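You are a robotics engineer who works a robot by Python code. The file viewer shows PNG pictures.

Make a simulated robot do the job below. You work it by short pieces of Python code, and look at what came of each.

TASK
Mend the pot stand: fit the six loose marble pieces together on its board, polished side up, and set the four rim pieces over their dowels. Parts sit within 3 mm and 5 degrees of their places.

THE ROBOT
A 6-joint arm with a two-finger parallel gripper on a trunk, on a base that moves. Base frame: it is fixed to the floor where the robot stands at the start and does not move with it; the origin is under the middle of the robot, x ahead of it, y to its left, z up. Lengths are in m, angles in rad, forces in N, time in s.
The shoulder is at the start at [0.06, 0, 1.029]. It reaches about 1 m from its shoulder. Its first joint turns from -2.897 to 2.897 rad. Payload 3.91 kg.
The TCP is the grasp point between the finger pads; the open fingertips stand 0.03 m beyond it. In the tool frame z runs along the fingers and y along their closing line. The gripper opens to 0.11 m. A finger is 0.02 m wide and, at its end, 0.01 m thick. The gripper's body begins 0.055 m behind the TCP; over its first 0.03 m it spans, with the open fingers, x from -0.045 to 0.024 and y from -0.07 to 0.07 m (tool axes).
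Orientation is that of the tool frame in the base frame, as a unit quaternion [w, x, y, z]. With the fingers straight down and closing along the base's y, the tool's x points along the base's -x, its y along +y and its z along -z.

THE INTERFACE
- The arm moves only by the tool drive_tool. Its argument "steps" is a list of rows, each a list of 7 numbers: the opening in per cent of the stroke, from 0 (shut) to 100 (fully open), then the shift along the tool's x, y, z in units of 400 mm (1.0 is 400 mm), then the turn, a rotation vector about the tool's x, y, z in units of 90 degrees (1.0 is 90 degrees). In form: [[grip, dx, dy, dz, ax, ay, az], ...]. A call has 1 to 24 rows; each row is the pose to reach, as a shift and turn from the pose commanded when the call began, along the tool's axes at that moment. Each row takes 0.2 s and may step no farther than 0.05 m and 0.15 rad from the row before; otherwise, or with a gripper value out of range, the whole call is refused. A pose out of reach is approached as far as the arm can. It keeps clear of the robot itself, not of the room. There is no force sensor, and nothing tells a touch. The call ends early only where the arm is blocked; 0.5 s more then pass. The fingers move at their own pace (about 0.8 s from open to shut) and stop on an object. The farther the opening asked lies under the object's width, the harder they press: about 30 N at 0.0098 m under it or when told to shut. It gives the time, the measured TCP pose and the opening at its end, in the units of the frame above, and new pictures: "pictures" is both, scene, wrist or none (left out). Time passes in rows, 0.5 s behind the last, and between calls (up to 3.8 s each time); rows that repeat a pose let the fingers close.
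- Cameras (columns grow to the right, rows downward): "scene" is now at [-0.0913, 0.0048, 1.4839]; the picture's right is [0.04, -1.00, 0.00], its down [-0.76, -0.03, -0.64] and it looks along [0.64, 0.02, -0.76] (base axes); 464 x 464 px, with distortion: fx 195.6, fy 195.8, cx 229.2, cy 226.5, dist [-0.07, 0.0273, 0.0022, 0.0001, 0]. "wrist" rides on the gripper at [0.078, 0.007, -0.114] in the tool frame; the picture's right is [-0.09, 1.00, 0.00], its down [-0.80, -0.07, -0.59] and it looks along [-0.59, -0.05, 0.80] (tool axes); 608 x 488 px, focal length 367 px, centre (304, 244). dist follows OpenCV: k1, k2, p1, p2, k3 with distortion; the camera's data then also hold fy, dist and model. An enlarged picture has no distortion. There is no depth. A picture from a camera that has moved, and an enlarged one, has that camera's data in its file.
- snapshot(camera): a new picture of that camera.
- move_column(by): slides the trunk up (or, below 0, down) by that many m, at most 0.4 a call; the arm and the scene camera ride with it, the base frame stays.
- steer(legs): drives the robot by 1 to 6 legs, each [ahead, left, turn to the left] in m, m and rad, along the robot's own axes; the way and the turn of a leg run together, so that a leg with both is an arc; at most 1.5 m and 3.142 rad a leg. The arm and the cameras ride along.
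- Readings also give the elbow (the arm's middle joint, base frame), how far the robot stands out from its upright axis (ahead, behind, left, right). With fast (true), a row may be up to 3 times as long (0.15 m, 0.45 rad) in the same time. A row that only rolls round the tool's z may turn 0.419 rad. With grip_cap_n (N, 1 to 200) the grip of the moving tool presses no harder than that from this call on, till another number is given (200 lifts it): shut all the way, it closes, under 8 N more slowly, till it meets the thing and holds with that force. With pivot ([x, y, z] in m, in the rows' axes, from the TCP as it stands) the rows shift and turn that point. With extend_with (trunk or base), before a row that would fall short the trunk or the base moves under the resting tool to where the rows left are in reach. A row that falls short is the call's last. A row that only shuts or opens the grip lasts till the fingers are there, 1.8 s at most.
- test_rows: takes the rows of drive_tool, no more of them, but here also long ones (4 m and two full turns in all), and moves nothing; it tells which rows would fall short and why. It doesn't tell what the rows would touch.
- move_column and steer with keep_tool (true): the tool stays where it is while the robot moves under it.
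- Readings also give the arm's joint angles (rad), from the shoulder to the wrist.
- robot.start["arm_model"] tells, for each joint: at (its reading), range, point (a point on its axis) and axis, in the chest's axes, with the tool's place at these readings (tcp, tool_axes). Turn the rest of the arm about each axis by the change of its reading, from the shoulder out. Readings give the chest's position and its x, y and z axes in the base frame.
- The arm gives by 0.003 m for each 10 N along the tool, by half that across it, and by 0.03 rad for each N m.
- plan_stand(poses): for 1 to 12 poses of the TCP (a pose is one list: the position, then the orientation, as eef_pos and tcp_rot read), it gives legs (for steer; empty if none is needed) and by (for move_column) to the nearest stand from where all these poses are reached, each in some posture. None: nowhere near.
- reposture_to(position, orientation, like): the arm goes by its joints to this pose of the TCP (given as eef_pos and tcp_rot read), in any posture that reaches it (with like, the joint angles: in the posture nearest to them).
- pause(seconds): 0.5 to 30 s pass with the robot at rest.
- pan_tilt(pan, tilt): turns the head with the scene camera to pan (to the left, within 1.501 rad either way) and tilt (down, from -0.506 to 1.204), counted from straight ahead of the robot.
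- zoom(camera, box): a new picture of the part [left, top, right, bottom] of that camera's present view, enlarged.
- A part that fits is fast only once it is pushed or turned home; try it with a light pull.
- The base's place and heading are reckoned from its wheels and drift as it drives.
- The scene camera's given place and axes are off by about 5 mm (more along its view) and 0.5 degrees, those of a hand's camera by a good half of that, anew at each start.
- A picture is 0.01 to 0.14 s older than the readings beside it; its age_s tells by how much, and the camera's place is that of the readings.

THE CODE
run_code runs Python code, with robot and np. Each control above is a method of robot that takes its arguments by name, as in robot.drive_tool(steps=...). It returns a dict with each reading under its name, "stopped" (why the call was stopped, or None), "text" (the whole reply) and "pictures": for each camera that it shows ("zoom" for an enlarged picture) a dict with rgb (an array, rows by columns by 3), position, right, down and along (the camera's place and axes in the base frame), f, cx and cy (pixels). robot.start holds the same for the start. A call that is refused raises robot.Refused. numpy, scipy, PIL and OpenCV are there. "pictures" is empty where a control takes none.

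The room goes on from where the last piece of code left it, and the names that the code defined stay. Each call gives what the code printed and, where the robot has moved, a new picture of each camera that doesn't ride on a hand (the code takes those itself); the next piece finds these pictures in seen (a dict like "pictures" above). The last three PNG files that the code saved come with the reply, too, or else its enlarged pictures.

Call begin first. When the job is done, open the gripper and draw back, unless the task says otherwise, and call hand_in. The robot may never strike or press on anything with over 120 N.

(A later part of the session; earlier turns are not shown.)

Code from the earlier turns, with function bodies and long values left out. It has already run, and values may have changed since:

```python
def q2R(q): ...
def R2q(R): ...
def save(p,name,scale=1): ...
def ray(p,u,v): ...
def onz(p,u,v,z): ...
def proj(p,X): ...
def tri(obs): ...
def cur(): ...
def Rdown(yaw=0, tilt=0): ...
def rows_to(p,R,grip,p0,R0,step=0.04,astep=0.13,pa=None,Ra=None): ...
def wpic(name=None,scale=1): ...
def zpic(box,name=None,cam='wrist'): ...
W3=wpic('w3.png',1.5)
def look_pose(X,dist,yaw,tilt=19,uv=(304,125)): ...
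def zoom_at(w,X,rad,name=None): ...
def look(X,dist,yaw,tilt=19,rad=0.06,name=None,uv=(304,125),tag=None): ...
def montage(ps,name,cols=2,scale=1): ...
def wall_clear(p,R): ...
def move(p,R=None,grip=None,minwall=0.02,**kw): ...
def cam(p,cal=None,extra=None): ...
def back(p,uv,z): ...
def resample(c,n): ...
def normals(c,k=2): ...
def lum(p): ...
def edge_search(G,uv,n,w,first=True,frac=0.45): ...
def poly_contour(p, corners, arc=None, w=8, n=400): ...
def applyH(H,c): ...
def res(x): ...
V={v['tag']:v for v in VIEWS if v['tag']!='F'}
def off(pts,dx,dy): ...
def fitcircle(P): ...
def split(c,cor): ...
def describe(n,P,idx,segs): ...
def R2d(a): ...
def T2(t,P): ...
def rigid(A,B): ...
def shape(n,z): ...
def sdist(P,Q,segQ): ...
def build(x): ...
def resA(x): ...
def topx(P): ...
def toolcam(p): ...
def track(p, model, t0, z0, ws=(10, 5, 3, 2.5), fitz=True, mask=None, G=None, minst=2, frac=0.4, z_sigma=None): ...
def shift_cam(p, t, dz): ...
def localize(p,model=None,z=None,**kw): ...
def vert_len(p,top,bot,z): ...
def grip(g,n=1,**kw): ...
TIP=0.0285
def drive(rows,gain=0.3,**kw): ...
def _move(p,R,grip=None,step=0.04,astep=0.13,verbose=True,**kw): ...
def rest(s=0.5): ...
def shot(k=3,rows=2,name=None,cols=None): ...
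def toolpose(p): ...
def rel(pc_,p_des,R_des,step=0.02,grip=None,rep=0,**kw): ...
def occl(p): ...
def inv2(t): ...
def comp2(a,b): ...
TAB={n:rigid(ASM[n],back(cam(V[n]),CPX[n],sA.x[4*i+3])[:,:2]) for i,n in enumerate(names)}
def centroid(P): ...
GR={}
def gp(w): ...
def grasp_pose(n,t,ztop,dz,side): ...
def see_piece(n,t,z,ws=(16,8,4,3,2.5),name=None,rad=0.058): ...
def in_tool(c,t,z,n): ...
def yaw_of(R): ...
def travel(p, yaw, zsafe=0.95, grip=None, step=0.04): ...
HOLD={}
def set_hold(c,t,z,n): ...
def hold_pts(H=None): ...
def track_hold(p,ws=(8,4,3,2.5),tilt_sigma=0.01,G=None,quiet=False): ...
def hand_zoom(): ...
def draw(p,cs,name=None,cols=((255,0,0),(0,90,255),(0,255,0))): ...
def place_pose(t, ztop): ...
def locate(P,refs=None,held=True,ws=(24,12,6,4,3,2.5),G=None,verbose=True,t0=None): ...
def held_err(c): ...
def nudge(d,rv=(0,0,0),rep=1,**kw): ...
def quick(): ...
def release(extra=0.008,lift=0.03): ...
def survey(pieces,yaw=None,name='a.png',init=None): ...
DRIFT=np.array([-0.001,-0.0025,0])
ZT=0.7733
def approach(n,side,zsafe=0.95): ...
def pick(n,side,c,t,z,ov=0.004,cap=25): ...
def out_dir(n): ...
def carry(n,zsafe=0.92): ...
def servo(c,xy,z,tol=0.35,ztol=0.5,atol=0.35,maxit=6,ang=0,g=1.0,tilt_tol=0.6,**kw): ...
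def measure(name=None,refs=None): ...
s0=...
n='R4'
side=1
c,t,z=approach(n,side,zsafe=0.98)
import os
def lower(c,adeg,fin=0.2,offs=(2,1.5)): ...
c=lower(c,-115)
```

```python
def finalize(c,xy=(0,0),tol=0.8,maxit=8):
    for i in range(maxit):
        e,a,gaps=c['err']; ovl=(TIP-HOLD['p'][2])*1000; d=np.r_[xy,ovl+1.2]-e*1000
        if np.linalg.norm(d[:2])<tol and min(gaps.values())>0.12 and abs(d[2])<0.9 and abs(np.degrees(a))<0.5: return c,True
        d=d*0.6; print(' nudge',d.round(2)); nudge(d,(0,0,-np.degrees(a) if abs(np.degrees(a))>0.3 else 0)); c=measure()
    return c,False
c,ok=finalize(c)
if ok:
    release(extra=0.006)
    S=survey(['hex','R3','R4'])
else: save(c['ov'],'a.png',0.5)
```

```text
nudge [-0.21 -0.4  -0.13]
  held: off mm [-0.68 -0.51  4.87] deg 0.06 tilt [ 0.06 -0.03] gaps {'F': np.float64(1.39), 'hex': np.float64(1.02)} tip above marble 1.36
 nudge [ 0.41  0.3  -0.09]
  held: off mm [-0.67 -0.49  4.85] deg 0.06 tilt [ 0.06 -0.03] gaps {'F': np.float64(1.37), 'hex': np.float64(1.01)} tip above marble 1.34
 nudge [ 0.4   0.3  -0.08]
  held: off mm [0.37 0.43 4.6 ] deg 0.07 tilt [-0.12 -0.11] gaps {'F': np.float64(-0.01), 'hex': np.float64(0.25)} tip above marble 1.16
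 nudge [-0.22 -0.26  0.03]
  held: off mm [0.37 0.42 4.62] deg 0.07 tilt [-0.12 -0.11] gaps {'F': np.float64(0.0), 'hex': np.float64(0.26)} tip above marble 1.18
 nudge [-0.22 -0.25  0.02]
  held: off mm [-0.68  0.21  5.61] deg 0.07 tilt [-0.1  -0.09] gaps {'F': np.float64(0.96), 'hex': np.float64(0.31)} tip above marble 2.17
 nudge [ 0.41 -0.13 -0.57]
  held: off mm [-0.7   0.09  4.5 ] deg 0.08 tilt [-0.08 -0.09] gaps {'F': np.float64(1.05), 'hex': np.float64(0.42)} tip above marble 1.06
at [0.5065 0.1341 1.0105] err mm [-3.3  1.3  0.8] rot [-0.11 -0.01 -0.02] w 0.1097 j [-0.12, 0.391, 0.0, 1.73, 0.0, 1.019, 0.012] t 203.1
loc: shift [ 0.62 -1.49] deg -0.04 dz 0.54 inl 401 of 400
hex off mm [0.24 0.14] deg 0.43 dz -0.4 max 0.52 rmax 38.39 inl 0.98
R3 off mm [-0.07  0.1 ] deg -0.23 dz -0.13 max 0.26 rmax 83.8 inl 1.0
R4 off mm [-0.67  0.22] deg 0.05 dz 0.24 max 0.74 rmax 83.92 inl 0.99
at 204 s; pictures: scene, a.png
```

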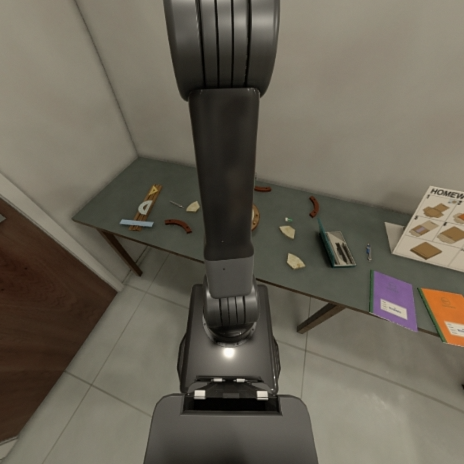

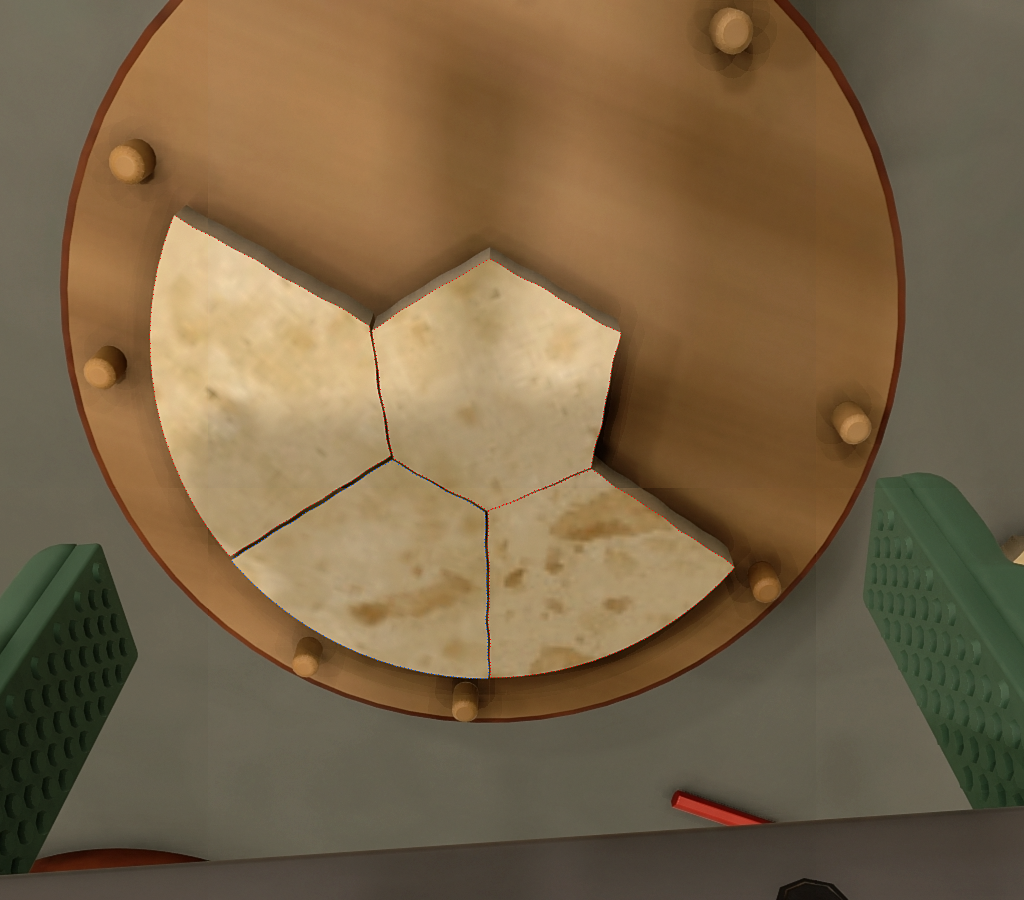

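```python
print('lid',onz(s0,293,212,0.8727).round(3),onz(s0,322,322,0.8727).round(3),onz(s0,326,336,0.8727).round(3),onz(W3,130/1.5,0,0.8727).round(3))
n='R1'; side=-1
t=TAB[n]+DRIFT
p,R=grasp_pose(n,t,ZT,0.14,side)
travel(p,yaw_of(R),grip=gp(GR[n]['w']+0.02),zsafe=0.96)
w=wpic('w.png',1.5)
for x in(-0.045,0.024):
    for y in(-0.075,0.075): print((p+R@np.array([x,y,0]))[:2].round(3))
```

```text
lid [ 0.487 -0.217  0.873] [ 0.274 -0.226  0.873] [ 0.252 -0.227  0.873] [ 0.354 -0.218  0.873]
at [ 0.3319 -0.1159  0.9591] err mm [ 0.3  0.7 -0.9] rot [-0.22 -0.07  0.05] w 0.0731 j [0.675, 0.38, 0.0, 1.941, -0.003, 0.817, 1.815] t 209.5
at [ 0.3329 -0.1166  0.9426] err mm [ 1.3 -0.   0.8] rot [-0.22 -0.07  0.05] w 0.0731 j [0.674, 0.422, 0.0, 1.955, -0.003, 0.761, 1.817] t 210.2
[ 0.25  -0.084]
[ 0.342 -0.203]
[ 0.305 -0.042]
[ 0.396 -0.161]
at 211 s; pictures: scene, w.png
```

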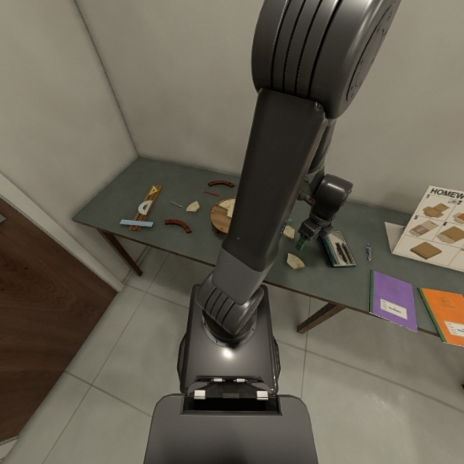

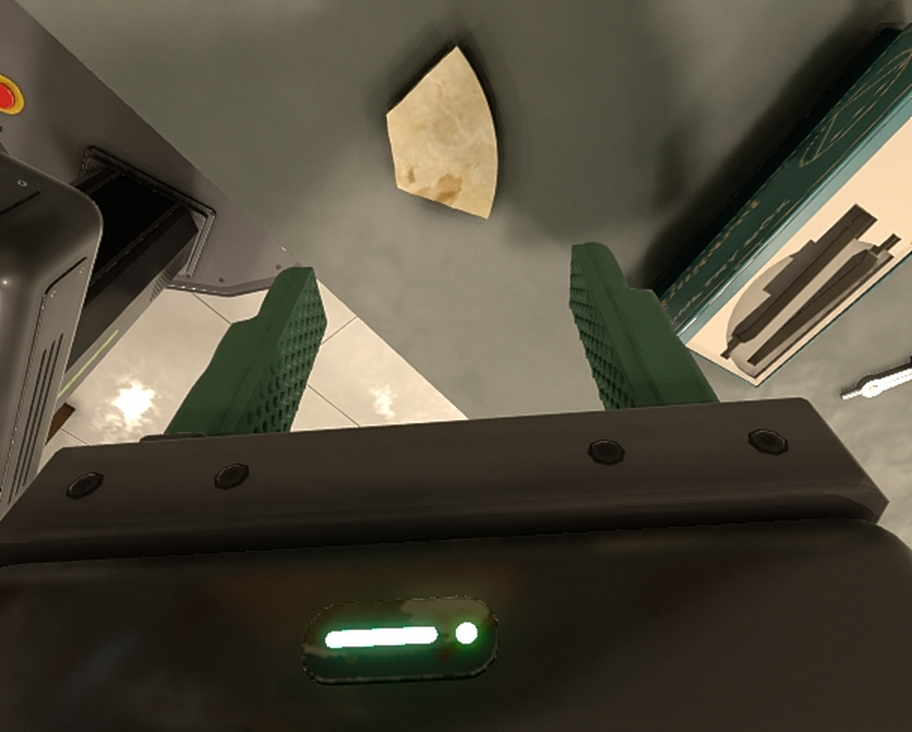

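```python
for u,v in[(670,325),(790,208),(912,90)]: print(onz(cam(w),u/1.5,v/1.5,0.8727).round(3))
ys=[onz(cam(w),u/1.5,v/1.5,0.8727)[1] for u,v in[(670,325),(790,208),(912,90)]]
assert max(ys)<-0.212
p,R=grasp_pose(n,t,ZT,0.04,side); move(p,R,step=0.02); rest()
c,t,z,inl=see_piece(n,t,ZT); in_tool(c,t,z,n); assert inl>0.7
pick(n,side,c,t,z)
assert HOLD['p'][2]<0.026
c=carry(n,zsafe=0.94)
save(c['ov'],'a.png',0.6)
```

```text
[ 0.347 -0.214  0.873]
[ 0.405 -0.214  0.873]
[ 0.449 -0.215  0.873]
at [ 0.3314 -0.1156  0.8434] err mm [-0.2  1.   1.6] rot [-0.22 -0.07  0.05] w 0.0731 j [0.674, 0.682, 0.0, 2.012, -0.005, 0.442, 1.82] t 212.3
R1 moved mm [0.26 0.57] deg -0.12 z 0.7738 inl 0.99
  grasp point in tool mm [-0.29 -0.77 70.18] overlap -41.68 ang -0.19 tilt [ 0.03 -0.2 ]
rel move mm [ -0.66   0.18 -37.68] deg [ 0.2   0.03 -0.19]
R1 moved mm [0.73 1.65] deg 0.11 z 0.774 inl 0.99
  grasp point in tool mm [ 2.01 -0.13 31.42] overlap -2.92 ang -0.19 tilt [0.02 0.32]
rel move mm [ 1.52  1.51 -6.91] deg [-0.32  0.02 -0.19]
R1 moved mm [-1.29 -1.21] deg -0.07 z 0.7731 inl 0.98
  grasp point in tool mm [ 0.2  -0.9  23.89] overlap 4.61 ang 0.31 tilt [-0.01 -0.07]
rel move mm [-0.39  0.81  0.61] deg [ 0.07 -0.01  0.31]
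R1 moved mm [-0.38  0.95] deg -0.07 z 0.7733 inl 0.98
  grasp point in tool mm [-0.9  -0.21 23.31] overlap 5.19 ang -0.2 tilt [-0.07 -0.07]
rel move mm [-0.87 -0.41  1.19] deg [ 0.07 -0.07 -0.2 ]
R1 moved mm [ 1.24 -0.91] deg 0.04 z 0.7725 inl 0.98
  grasp point in tool mm [ 0.76  0.05 24.73] overlap 3.77 ang -0.19 tilt [-0.1  -0.02]
width 0.0518 expected 0.0529
R1 moved mm [0.09 0.95] deg -0.06 z 0.7729 inl 0.72
  grasp point in tool mm [ 1.12 -0.11 24.58] overlap 3.92 ang 0.22 tilt [0.25 0.21]
hold: change mm [-0.08  0.02  0.04] deg [-0.14  0.06 -0.02] p [ 5.15  1.51 24.64] tilt [ 0.26 -0.16] inl 0.71
at [0.5357 0.1943 0.9404] err mm [0.2 2.9 0.4] rot [0.02 0.23 0.27] w 0.0518 j [-0.248, 0.569, 0.0, 1.712, 0.002, 0.866, 0.4] t 227.4
at [0.534  0.1915 0.8978] err mm [-1.5  0.1  0.4] rot [0.   0.   0.04] w 0.0518 j [-0.246, 0.651, 0.0, 1.752, 0.0, 0.738, 0.4] t 228.3
  held: off mm [-1.29  4.43 20.8 ] deg 0.28 tilt [-0.42 -0.23] gaps {'hex': np.float64(4.45), 'R3': np.float64(3.69)} tip above marble 16.94
at 229 s; pictures: scene, a.png
```

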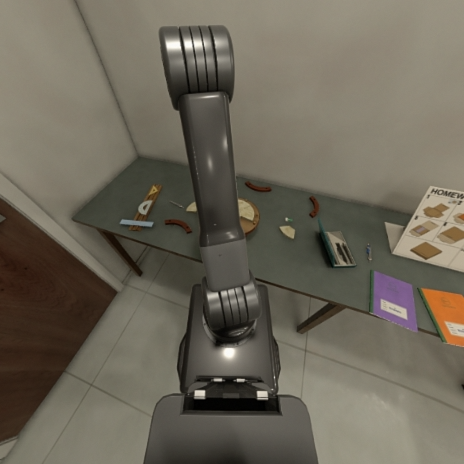

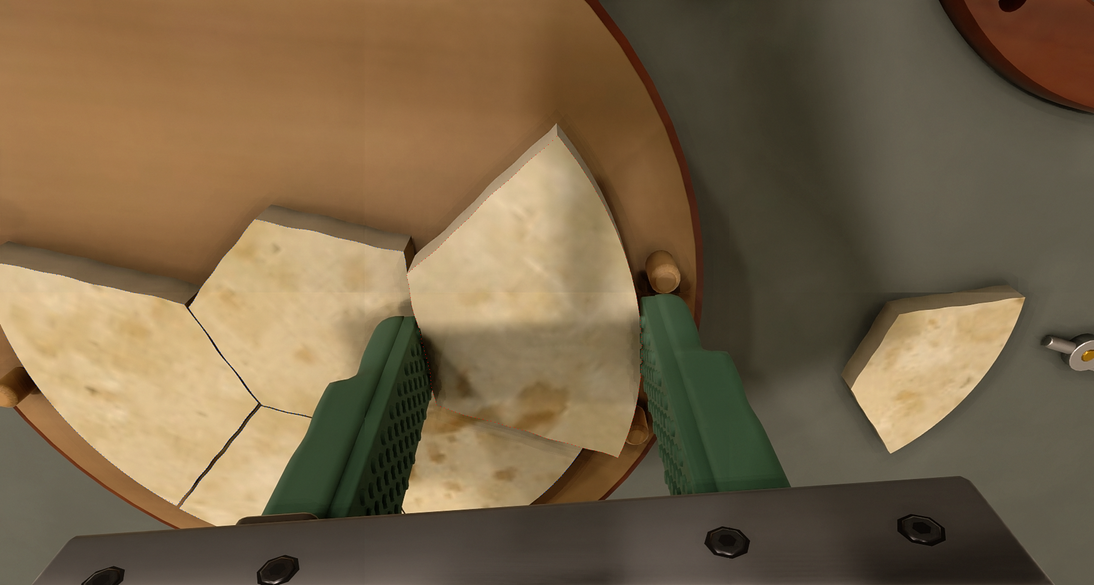

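```python
def lower(c,adeg,offs=(2,1.5)):
    ob=np.array([np.cos(np.radians(adeg)),np.sin(np.radians(adeg))])
    c=servo(c,ob*offs[0],13.5,tol=0.9,ztol=1,maxit=4)
    assert min(c['err'][2].values())>1.0
    c=servo(c,ob*offs[1],7.5,tol=0.9,ztol=1,maxit=2)
    ovl=(TIP-HOLD['p'][2])*1000
    c=servo(c,ob*0.3,ovl+1.3,tol=0.6,ztol=0.8,maxit=1)
    return c
c=lower(c,115)
c,ok=finalize(c,xy=(0.1,0),tol=0.6,maxit=10)
if ok:
    release(extra=0.006)
    S=survey(['hex','R3','R4','R1'])
else: save(c['ov'],'a.png',0.5)
```

```text
nudge [ 0.44 -2.64 -7.3 ] [ 0.    0.   -0.28]
  held: off mm [-0.51  1.46 13.91] deg -0.21 tilt [-0.26 -0.22] gaps {'hex': np.float64(1.66), 'R3': np.float64(1.65)} tip above marble 10.01
 nudge [-0.13 -0.1  -6.41] [0 0 0]
  held: off mm [-0.43  1.99  7.23] deg -0.2 tilt [-0.23 -0.21] gaps {'hex': np.float64(2.19), 'R3': np.float64(1.83)} tip above marble 3.25
 nudge [ 0.3  -1.72 -1.95] [0 0 0]
  held: off mm [-0.35  0.31  4.38] deg -0.2 tilt [-0.33 -0.11] gaps {'hex': np.float64(0.58), 'R3': np.float64(0.92)} tip above marble 0.5
at [0.5105 0.1348 1.011 ] err mm [ 0.1 -3.5  1.3] rot [ 0.11 -0.12  0.01] w 0.1099 j [-0.122, 0.394, 0.0, 1.724, 0.002, 1.019, 0.283] t 238.5
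loc: shift [-0.83 -2.72] deg -0.11 dz -0.17 inl 401 of 400
hex off mm [0.2  0.17] deg 0.39 dz -0.18 max 0.48 rmax 38.44 inl 0.97
R3 off mm [-0.19  0.13] deg -0.26 dz 0.08 max 0.39 rmax 83.77 inl 0.96
R4 off mm [-0.74  0.26] deg 0.05 dz 0.44 max 0.82 rmax 83.91 inl 0.99
R1 off mm [-0.62  0.66] deg -0.17 dz 0.27 max 1.01 rmax 84.66 inl 1.0
at 239 s; pictures: scene, a.png
```

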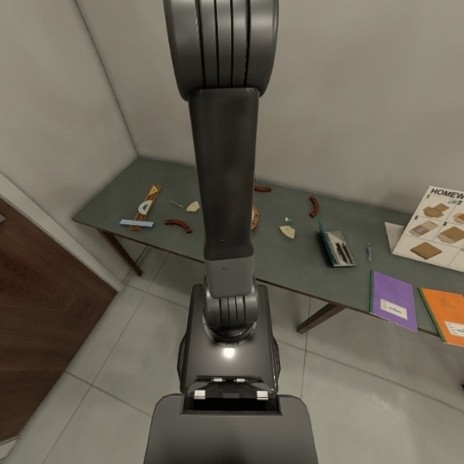

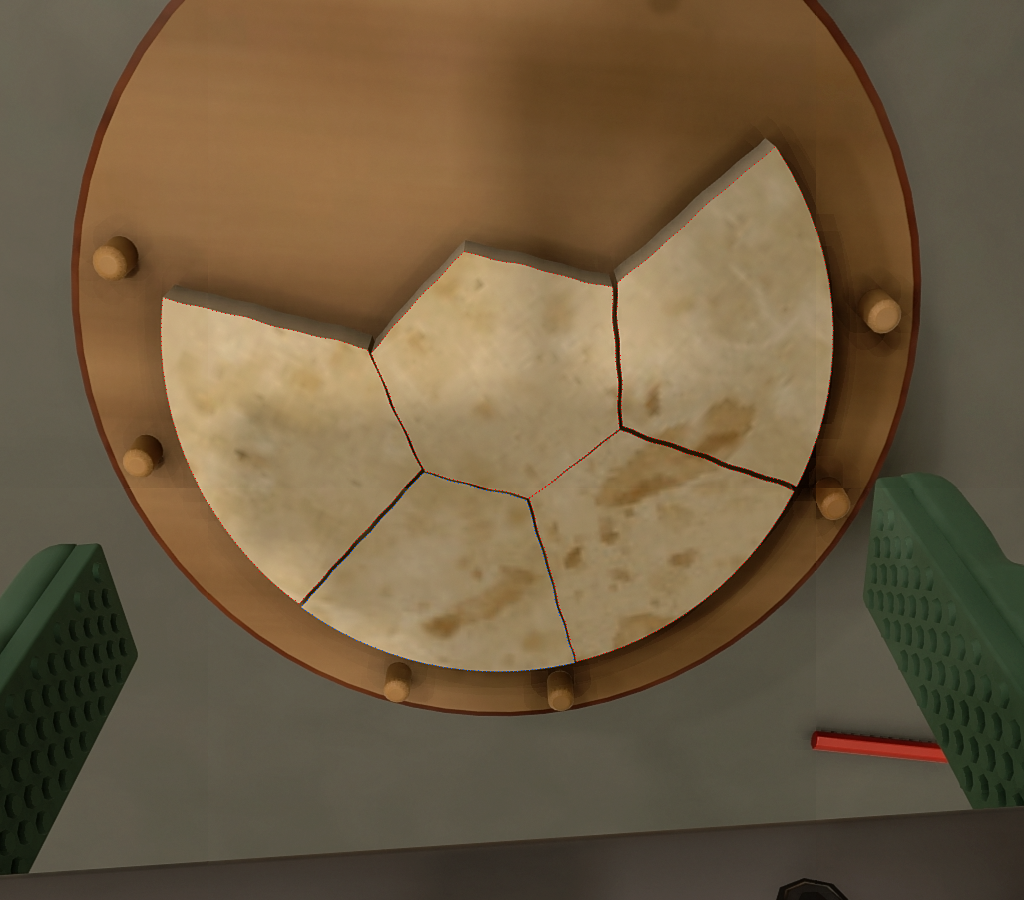

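```python
n='R2'; side=1
c,t,z=approach(n,side,zsafe=0.96)
wpic('w.png')
pick(n,side,c,t,z)
assert HOLD['p'][2]<0.026
c=carry(n,zsafe=0.94)
save(c['ov'],'a.png',0.6)
```

```text
at [ 0.495  -0.1154  0.9602] err mm [3.3 0.9 0.2] rot [-0.15  0.07 -0.12] w 0.0732 j [0.459, 0.599, 0.0, 1.583, -0.005, 0.958, 1.963] t 243.7
at [ 0.4909 -0.1149  0.8417] err mm [-0.8  1.4 -0.1] rot [-0.15  0.07  0.02] w 0.0732 j [0.461, 0.819, 0.0, 1.655, -0.007, 0.667, 1.963] t 245.7
R2 moved mm [-0.76  0.47] deg 0.03 z 0.7731 inl 1.0
  grasp point in tool mm [-0.12  0.28 67.87] overlap -39.37 ang -0.11 tilt [-0.07 -0.21]
rel move mm [ 2.000e-02 -5.300e-01 -3.537e+01] deg [ 0.21 -0.07 -0.11]
R2 moved mm [0.27 0.89] deg 0.0 z 0.7717 inl 1.0
  grasp point in tool mm [ 0.62 -0.44 33.64] overlap -5.14 ang -0.1 tilt [-0.01  0.27]
rel move mm [ 0.17  0.9  -9.14] deg [-0.27 -0.01 -0.1 ]
R2 moved mm [ 1.07 -1.77] deg 0.01 z 0.7723 inl 1.0
  grasp point in tool mm [-0.19 -0.21 23.92] overlap 4.58 ang -0.1 tilt [-0.12 -0.15]
rel move mm [-0.34 -0.03  0.58] deg [ 0.15 -0.12 -0.1 ]
R2 moved mm [-1.3   0.65] deg -0.09 z 0.7726 inl 1.0
  grasp point in tool mm [ 0.26 -0.33 25.14] overlap 3.36 ang -0.1 tilt [-0.07 -0.16]
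rel move mm [-0.06  0.35 -0.64] deg [ 0.16 -0.07 -0.1 ]
R2 moved mm [0.06 0.12] deg -0.01 z 0.7728 inl 1.0
  grasp point in tool mm [-0.57 -0.72 24.21] overlap 4.29 ang 0.4 tilt [ 0.27 -0.07]
width 0.0522 expected 0.053
R2 moved mm [-0.66 -0.79] deg 0.02 z 0.7735 inl 0.74
  grasp point in tool mm [-0.96 -0.09 23.45] overlap 5.05 ang 0.42 tilt [0.16 0.23]
hold: change mm [-0.07  0.03  0.06] deg [0.12 0.02 0.02] p [ 0.18 -2.11 23.52] tilt [0.25 0.05] inl 0.75
at [0.4737 0.1054 0.9375] err mm [-1.8  2.5 -2.5] rot [0.   0.   0.33] w 0.0522 j [-0.052, 0.475, 0.0, 1.892, 0.0, 0.773, 1.096] t 258.5
at [0.4736 0.1043 0.897 ] err mm [-1.9  1.4  0.7] rot [0.16 0.04 0.17] w 0.0522 j [-0.049, 0.567, 0.0, 1.925, 0.002, 0.649, 1.093] t 259.4
  held: off mm [-4.76  0.33 22.19] deg 0.2 tilt [-0.13  0.19] gaps {'hex': np.float64(4.57), 'R4': np.float64(3.97)} tip above marble 17.21
at 260 s; pictures: scene, w.png, a.png
```

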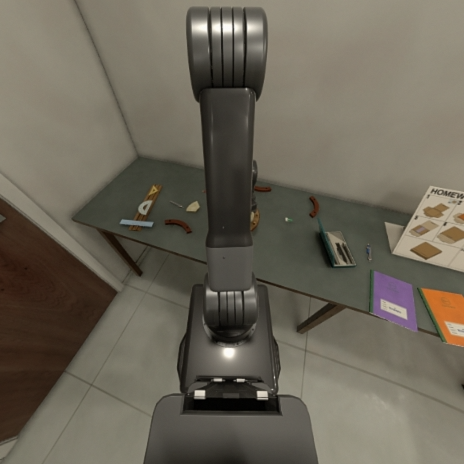

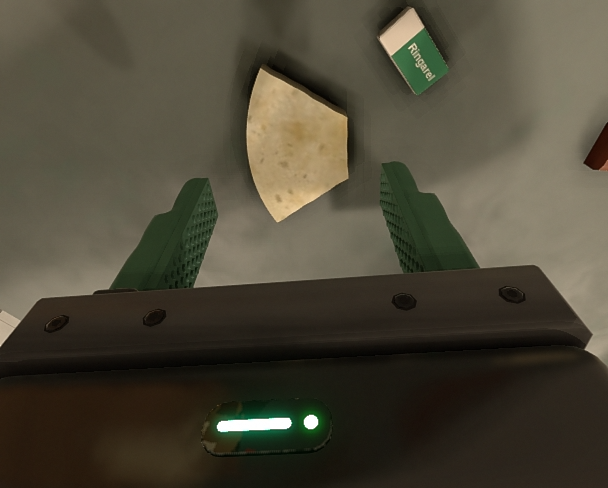

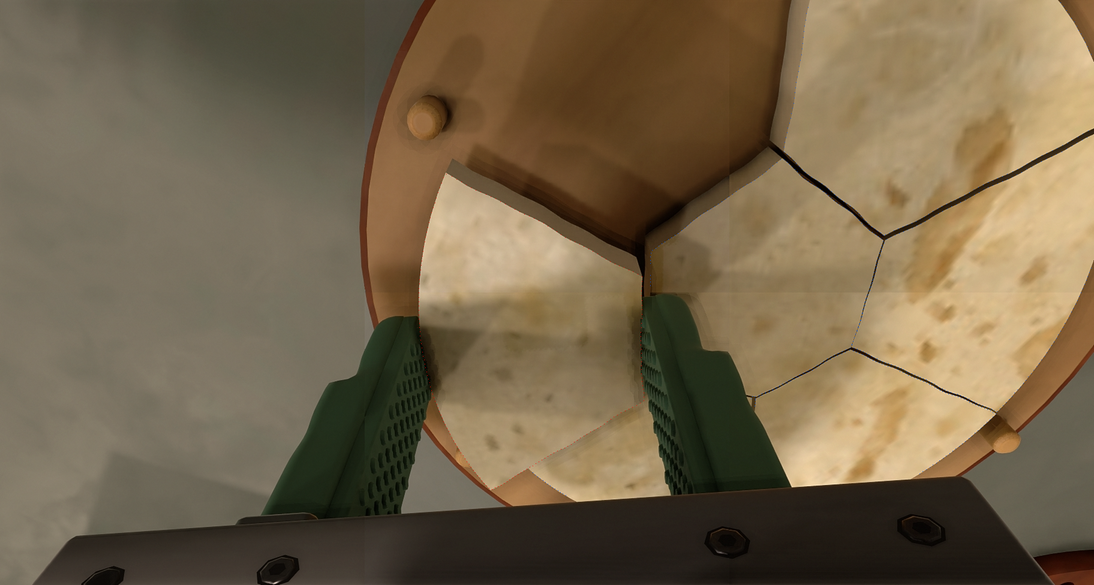

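```python
def lower(c,adeg,offs=(2,1.5),xy=(0,0)):
    ob=np.array([np.cos(np.radians(adeg)),np.sin(np.radians(adeg))]); xy=np.array(xy)
    c=servo(c,xy+ob*offs[0],13.5,tol=0.9,ztol=1,maxit=4)
    assert min(c['err'][2].values())>1.0
    ovl=(TIP-HOLD['p'][2])*1000
    c=servo(c,xy+ob*offs[1],ovl+3,tol=0.9,ztol=1,maxit=2)
    c=servo(c,xy+ob*0.3,ovl+1.3,tol=0.6,ztol=0.8,maxit=1)
    return c
c=lower(c,180,xy=(-0.5,0))
c,ok=finalize(c,xy=(-0.55,-0.1),tol=0.5,maxit=10)
if ok:
    release(extra=0.006)
    S=survey(['hex','R3','R4','R1','R2'])
else: save(c['ov'],'a.png',0.5)
```

```text
nudge [ 2.26 -0.33 -8.69] [0 0 0]
  held: off mm [-1.59 -0.69 13.91] deg 0.19 tilt [-0.07  0.24] gaps {'hex': np.float64(2.56), 'R4': np.float64(0.78)} tip above marble 8.95
 nudge [-0.73  0.55 -0.33] [0 0 0]
  held: off mm [-2.79 -0.76 14.17] deg 0.22 tilt [-0.05  0.14] gaps {'hex': np.float64(3.58), 'R4': np.float64(1.72)} tip above marble 9.19
 nudge [ 0.79  0.75 -6.19] [ 0.    0.   -0.22]
  held: off mm [-1.85  0.45  7.3 ] deg 0.19 tilt [-0.04  0.22] gaps {'hex': np.float64(2.13), 'R4': np.float64(1.62)} tip above marble 2.33
 nudge [ 1.05 -0.45 -1.02] [0 0 0]
  held: off mm [-0.9   0.42  6.15] deg 0.19 tilt [-0.16  0.24] gaps {'hex': np.float64(1.38), 'R4': np.float64(0.75)} tip above marble 1.17
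 nudge [ 0.21 -0.31  0.02]
  held: off mm [-0.1   0.44  5.6 ] deg 0.18 tilt [-0.02  0.26] gaps {'hex': np.float64(0.71), 'R4': np.float64(0.03)} tip above marble 0.59
 nudge [-0.27 -0.32  0.37]
  held: off mm [-0.53 -1.03  5.91] deg 0.14 tilt [-0.02  0.26] gaps {'hex': np.float64(1.77), 'R4': np.float64(-0.26)} tip above marble 0.94
 nudge [-0.01  0.56  0.16]
  held: off mm [-0.52 -1.03  5.92] deg 0.14 tilt [-0.02  0.26] gaps {'hex': np.float64(1.77), 'R4': np.float64(-0.27)} tip above marble 0.94
 nudge [-0.02  0.56  0.15]
  held: off mm [-0.68 -0.06  6.09] deg 0.17 tilt [-0.05  0.26] gaps {'hex': np.float64(1.46), 'R4': np.float64(0.36)} tip above marble 1.13
at [0.5215 0.1515 1.0119] err mm [ 0.2 -0.2  2.2] rot [-0.23 -0.4   0.  ] w 0.11 j [-0.161, 0.412, 0.0, 1.695, -0.005, 1.028, 1.21] t 274.3
loc: shift [-1.03 -3.64] deg 0.04 dz 1.18 inl 401 of 400
hex off mm [0.21 0.16] deg 0.31 dz -0.21 max 0.43 rmax 38.42 inl 0.97
R3 off mm [-0.12  0.04] deg -0.28 dz -0.2 max 0.29 rmax 83.75 inl 0.91
R4 off mm [-0.34 -0.03] deg 0.03 dz -0.01 max 0.36 rmax 83.95 inl 0.99
R1 off mm [-0.44  0.65] deg -0.19 dz -0.12 max 0.89 rmax 84.58 inl 1.0
R2 off mm [-0.02  0.08] deg -0.31 dz -0.22 max 0.29 rmax 83.8 inl 0.99
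at 275 s; pictures: scene, a.png
```

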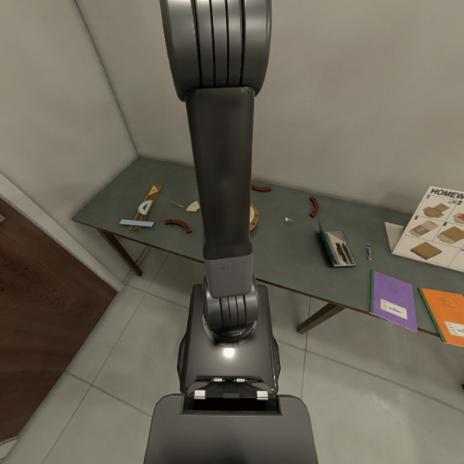

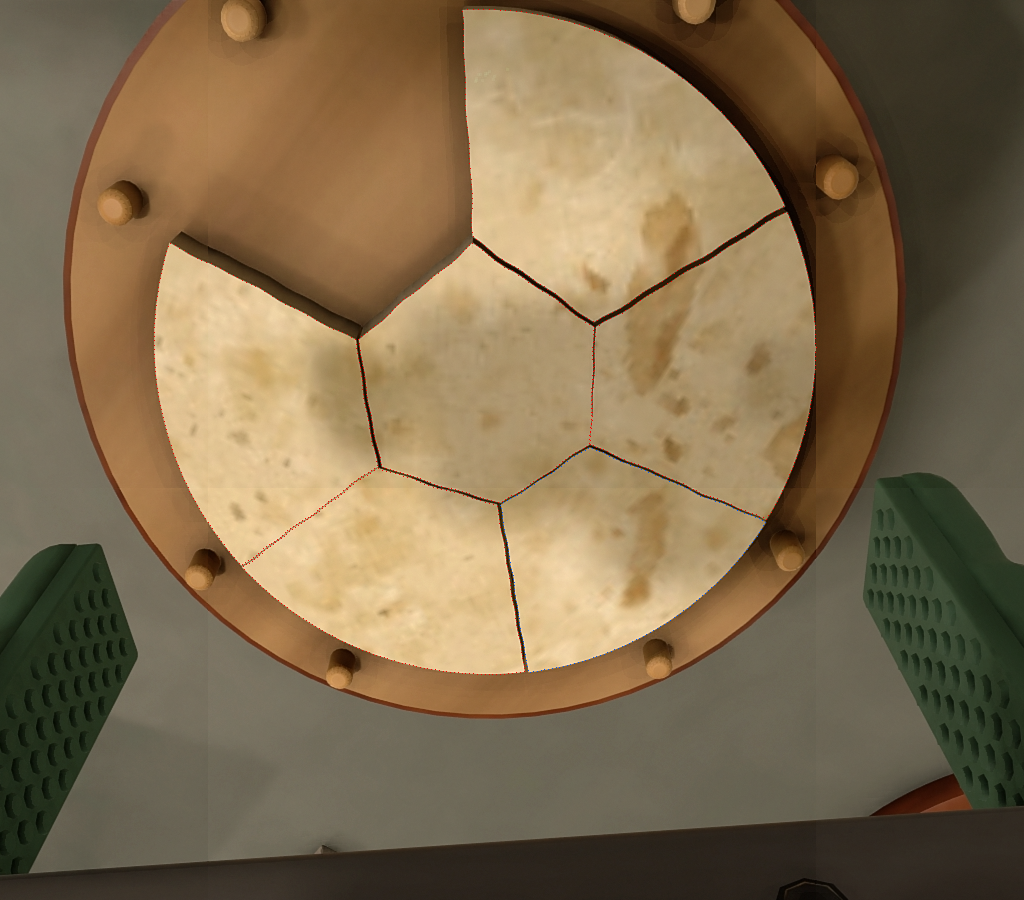

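```python
n='L1'; side=-1
t=TAB[n]+DRIFT
p,R=grasp_pose(n,t,ZT,0.04,side)
travel(p,yaw_of(R),grip=gp(GR[n]['w']+0.013),zsafe=0.96)
c,t,z,inl=see_piece(n,t,ZT); in_tool(c,t,z,n); assert inl>0.7
wpic('w.png')
pick(n,side,c,t,z)
assert HOLD['p'][2]<0.026
c=carry(n,zsafe=0.93)
save(c['ov'],'a.png',0.6)
```

```text
at [0.6326 0.3374 0.958 ] err mm [ 0.7  2.  -2. ] rot [ 0.16 -0.28 -0.12] w 0.0639 j [-0.454, 0.757, 0.0, 1.297, -0.002, 1.08, 0.963] t 277.2
at [0.6304 0.3347 0.8422] err mm [-1.5 -0.7  0.4] rot [-0.03 -0.11 -0.01] w 0.0639 j [-0.452, 0.935, 0.0, 1.365, -0.003, 0.838, 0.962] t 278.7
L1 moved mm [0.62 0.17] deg -0.09 z 0.7733 inl 1.0
  grasp point in tool mm [-0.67  2.74 68.67] overlap -40.17 ang -0.0 tilt [ 0.18 -0.12]
rel move mm [  2.13   1.92 -36.17] deg [ 0.12  0.18 -0.  ]
L1 moved mm [0.15 0.08] deg -0.02 z 0.7734 inl 1.0
  grasp point in tool mm [ 1.48  1.11 32.51] overlap -4.01 ang 0.01 tilt [-0.43 -0.2 ]
rel move mm [-1.    1.58 -8.01] deg [ 0.2  -0.43  0.01]
L1 moved mm [-0.65  1.25] deg 0.1 z 0.7733 inl 1.0
  grasp point in tool mm [-0.25 -1.53 24.55] overlap 3.95 ang -0.01 tilt [-0.07  0.23]
rel move mm [-0.55 -1.36 -0.06] deg [-0.23 -0.07 -0.01]
L1 moved mm [-0.11 -1.46] deg -0.07 z 0.7729 inl 1.0
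  grasp point in tool mm [2.700e-01 2.000e-02 2.385e+01] overlap 4.65 ang -0.01 tilt [0.5  0.32]
rel move mm [-0.02  0.28  0.65] deg [-0.32  0.5  -0.01]
L1 moved mm [1.67 1.18] deg -0.01 z 0.7731 inl 1.0
  grasp point in tool mm [-0.66  0.79 24.01] overlap 4.49 ang -0.02 tilt [-0.13 -0.32]
width 0.05 expected 0.0512
L1 moved mm [-2.07 -1.32] deg 0.58 z 0.7736 inl 0.73
  grasp point in tool mm [-0.76 -0.07 24.45] overlap 4.05 ang 0.58 tilt [-0.27 -0.46]
hold: change mm [-0.15  0.02  0.27] deg [ 0.16 -0.17  0.01] p [-4.4   1.46 24.71] tilt [ 0.18 -0.37] inl 0.74
at [0.4739 0.1598 0.9313] err mm [-0.5 -0.4  1.3] rot [ 0.04  0.16 -0.27] w 0.05 j [-0.202, 0.485, 0.0, 1.906, 0.003, 0.752, -0.883] t 291.9
at [0.4764 0.1603 0.8964] err mm [ 2.   0.1 -1.2] rot [ 0.16 -0.04 -0.02] w 0.05 j [-0.201, 0.564, 0.0, 1.925, 0.002, 0.651, -0.89] t 292.8
  held: off mm [-1.48  2.45 22.52] deg 0.05 tilt [ 0.28 -0.55] gaps {'hex': np.float64(2.91), 'R1': np.float64(0.62), 'R2': np.float64(2.62)} tip above marble 18.81
at 293 s; pictures: scene, w.png, a.png
```

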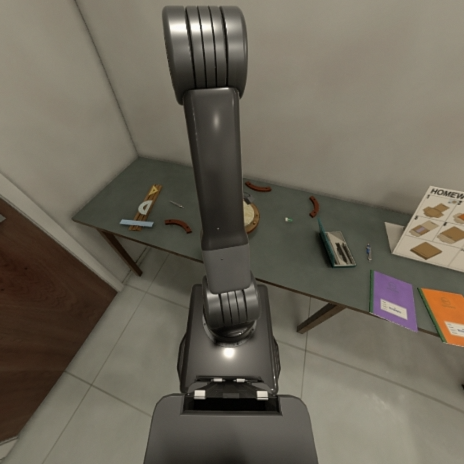

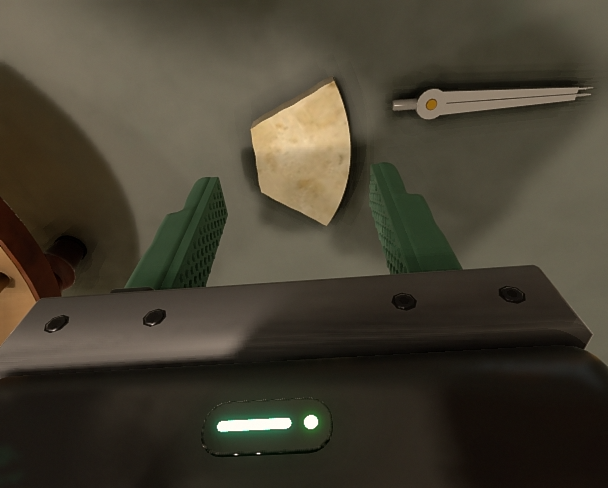

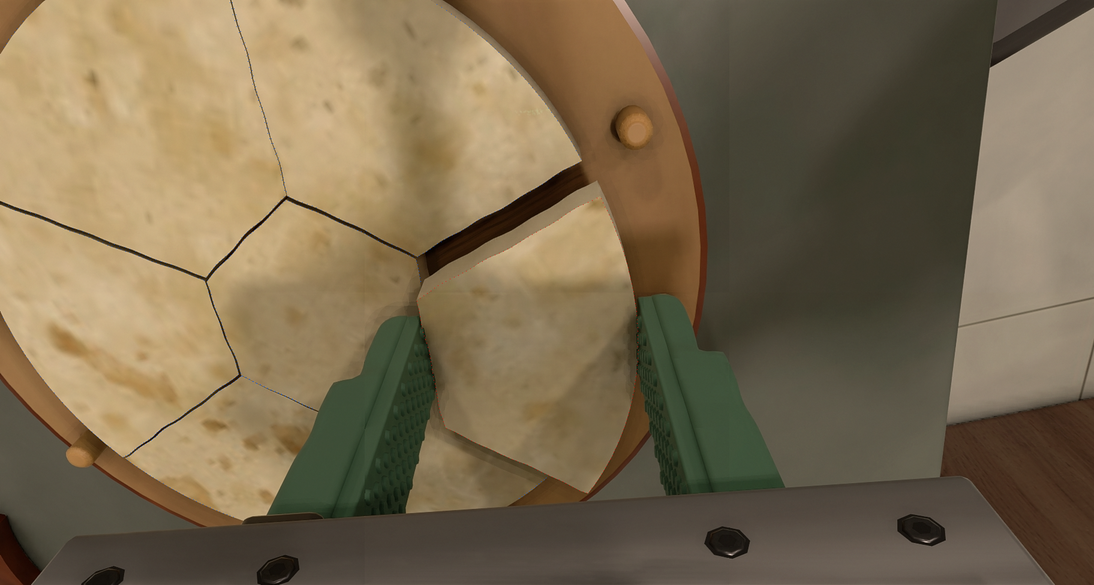

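```python
c=lower(c,153,offs=(4,3.5),xy=(-0.15,0.05))
c,ok=finalize(c,xy=(-0.3,0.1),tol=0.6,maxit=10)
if ok:
    release(extra=0.006)
    S=survey(['hex','R3','R4','R1','R2','L1'])
else: save(c['ov'],'a.png',0.5)
```

```text
nudge [-2.35 -0.35 -8.98] [-0.55 -0.28  0.  ]
  held: off mm [-4.1   3.04 12.29] deg 0.04 tilt [-0.23  0.03] gaps {'hex': np.float64(5.56), 'R1': np.float64(2.55), 'R2': np.float64(2.92)} tip above marble 8.57
 nudge [ 0.31 -0.94  0.97] [0 0 0]
  held: off mm [-3.41  1.84 12.59] deg 0.03 tilt [-0.21  0.08] gaps {'hex': np.float64(4.5), 'R1': np.float64(2.58), 'R2': np.float64(1.81)} tip above marble 8.85
 nudge [ 0.15 -0.2  -5.82] [0 0 0]
  held: off mm [-3.83  2.19  6.7 ] deg 0.03 tilt [-0.23  0.1 ] gaps {'hex': np.float64(5.01), 'R1': np.float64(2.74), 'R2': np.float64(2.1)} tip above marble 2.96
 nudge [ 3.41 -2.   -1.64] [0 0 0]
  held: off mm [-1.3  -0.11  5.64] deg 0.09 tilt [-0.2   0.06] gaps {'hex': np.float64(1.75), 'R1': np.float64(1.67), 'R2': np.float64(0.08)} tip above marble 1.88
 nudge [ 0.6   0.13 -0.39]
  held: off mm [-0.53  0.05  4.96] deg 0.09 tilt [-0.12  0.07] gaps {'hex': np.float64(1.18), 'R1': np.float64(0.93), 'R2': np.float64(0.34)} tip above marble 1.19
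at [0.5208 0.1178 1.0109] err mm [1.6 1.5 1.2] rot [-0.18  0.29  0.09] w 0.1098 j [-0.077, 0.417, 0.0, 1.688, -0.005, 1.04, -1.012] t 305.1
loc: shift [-0.16 -2.44] deg -0.13 dz 1.4 inl 401 of 400
hex off mm [0.14 0.09] deg 0.43 dz -0.01 max 0.41 rmax 38.4 inl 0.96
R3 off mm [-0.2   0.05] deg -0.23 dz 0.19 max 0.34 rmax 83.69 inl 0.98
R4 off mm [-0.35 -0.02] deg 0.11 dz -0.08 max 0.41 rmax 83.98 inl 0.88
R1 off mm [-0.64  0.35] deg -0.11 dz 0.54 max 0.79 rmax 84.36 inl 1.0
R2 off mm [-0.02  0.01] deg -0.16 dz -0.28 max 0.15 rmax 83.79 inl 0.89
L1 off mm [-0.8  -0.06] deg 0.13 dz 0.35 max 0.9 rmax 84.42 inl 1.0
at 306 s; pictures: scene, a.png
```

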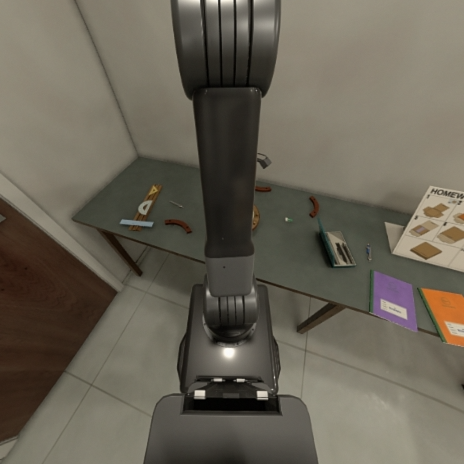

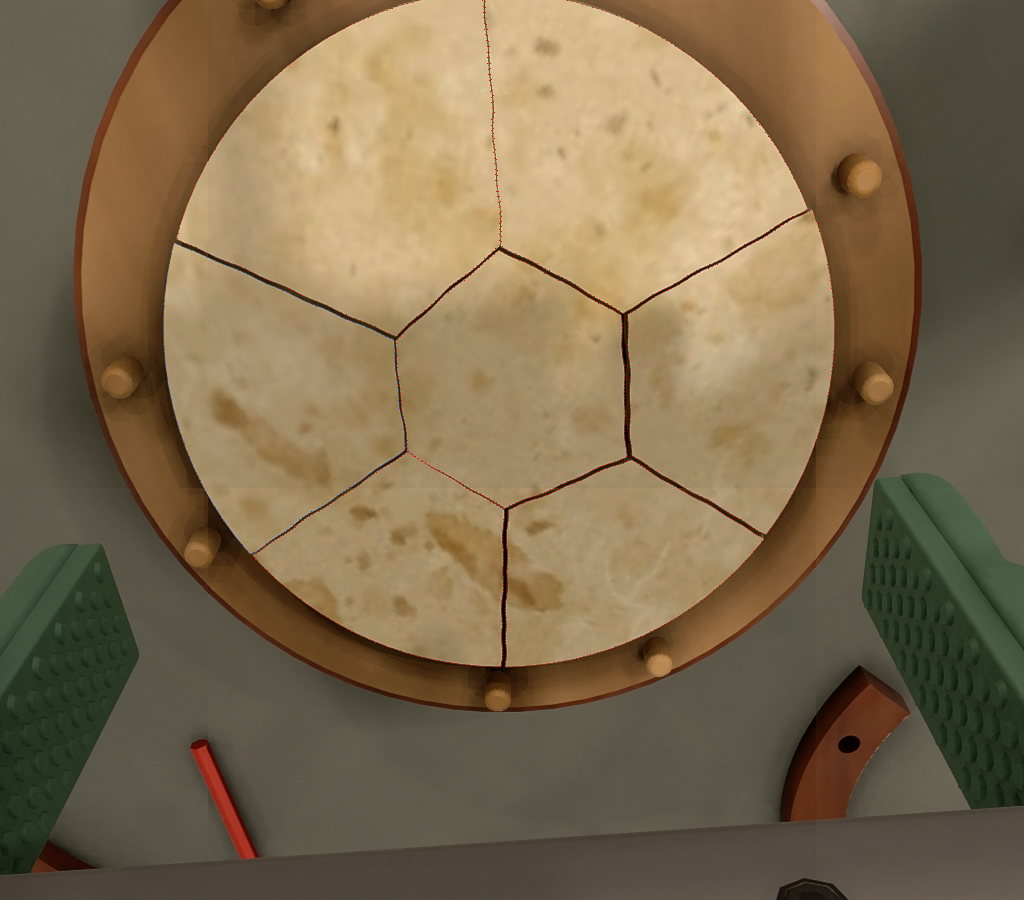

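```python
RA=back(cam(V['rimA']),np.array([270.,225]),0.777)[0]; print(RA)
RV=[]
for yaw,tilt,dist,uv in [(-19,19,0.25,(304,105)),(-19,-15,0.26,(304,130)),(70,0,0.28,(304,130))]:
    p,R=look_pose(RA,dist,yaw,tilt,uv)
    if len(RV)==0: travel(p,yaw,zsafe=0.98)
    move(p,R); rest()
    P=shot(); RV.append(P)
montage([P['rgb'][0:800,400:1424] for P in RV[:2]],'a.png',cols=1)
save(RV[2]['rgb'][0:800,400:1424],'b.png')
```

```text
[0.52667741 0.3943892  0.777     ]
at [0.5711 0.375  0.9772] err mm [-3.9 -1.6 -2.8] rot [0.   0.   0.13] w 0.1098 j [-0.572, 0.656, 0.0, 1.417, 0.0, 1.068, 0.901] t 309.1
at [0.5728 0.3752 0.8943] err mm [-2.2 -1.4  0.8] rot [0.   0.   0.13] w 0.1098 j [-0.571, 0.787, 0.0, 1.475, -0.002, 0.88, 0.901] t 310.4
at [0.574  0.3775 0.8939] err mm [-1.   0.9  0.4] rot [-0.23 -0.06  0.24] w 0.1098 j [-0.476, 0.881, 0.0, 1.265, 0.248, 1.236, 0.696] t 311.9
at [0.4873 0.4094 0.9037] err mm [-0.9  1.3  1.2] rot [-0.01  0.2  -0.05] w 0.1098 j [-0.826, 0.66, 0.0, 1.815, -0.429, 0.604, 1.508] t 313.8
at [0.5235 0.3824 0.9288] err mm [2.4 0.3 1.1] rot [-0.29  0.22  0.37] w 0.1098 j [-0.637, 0.663, 0.0, 1.587, 0.0, 0.897, -0.588] t 317.2
at 318 s; pictures: scene, a.png, b.png
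```

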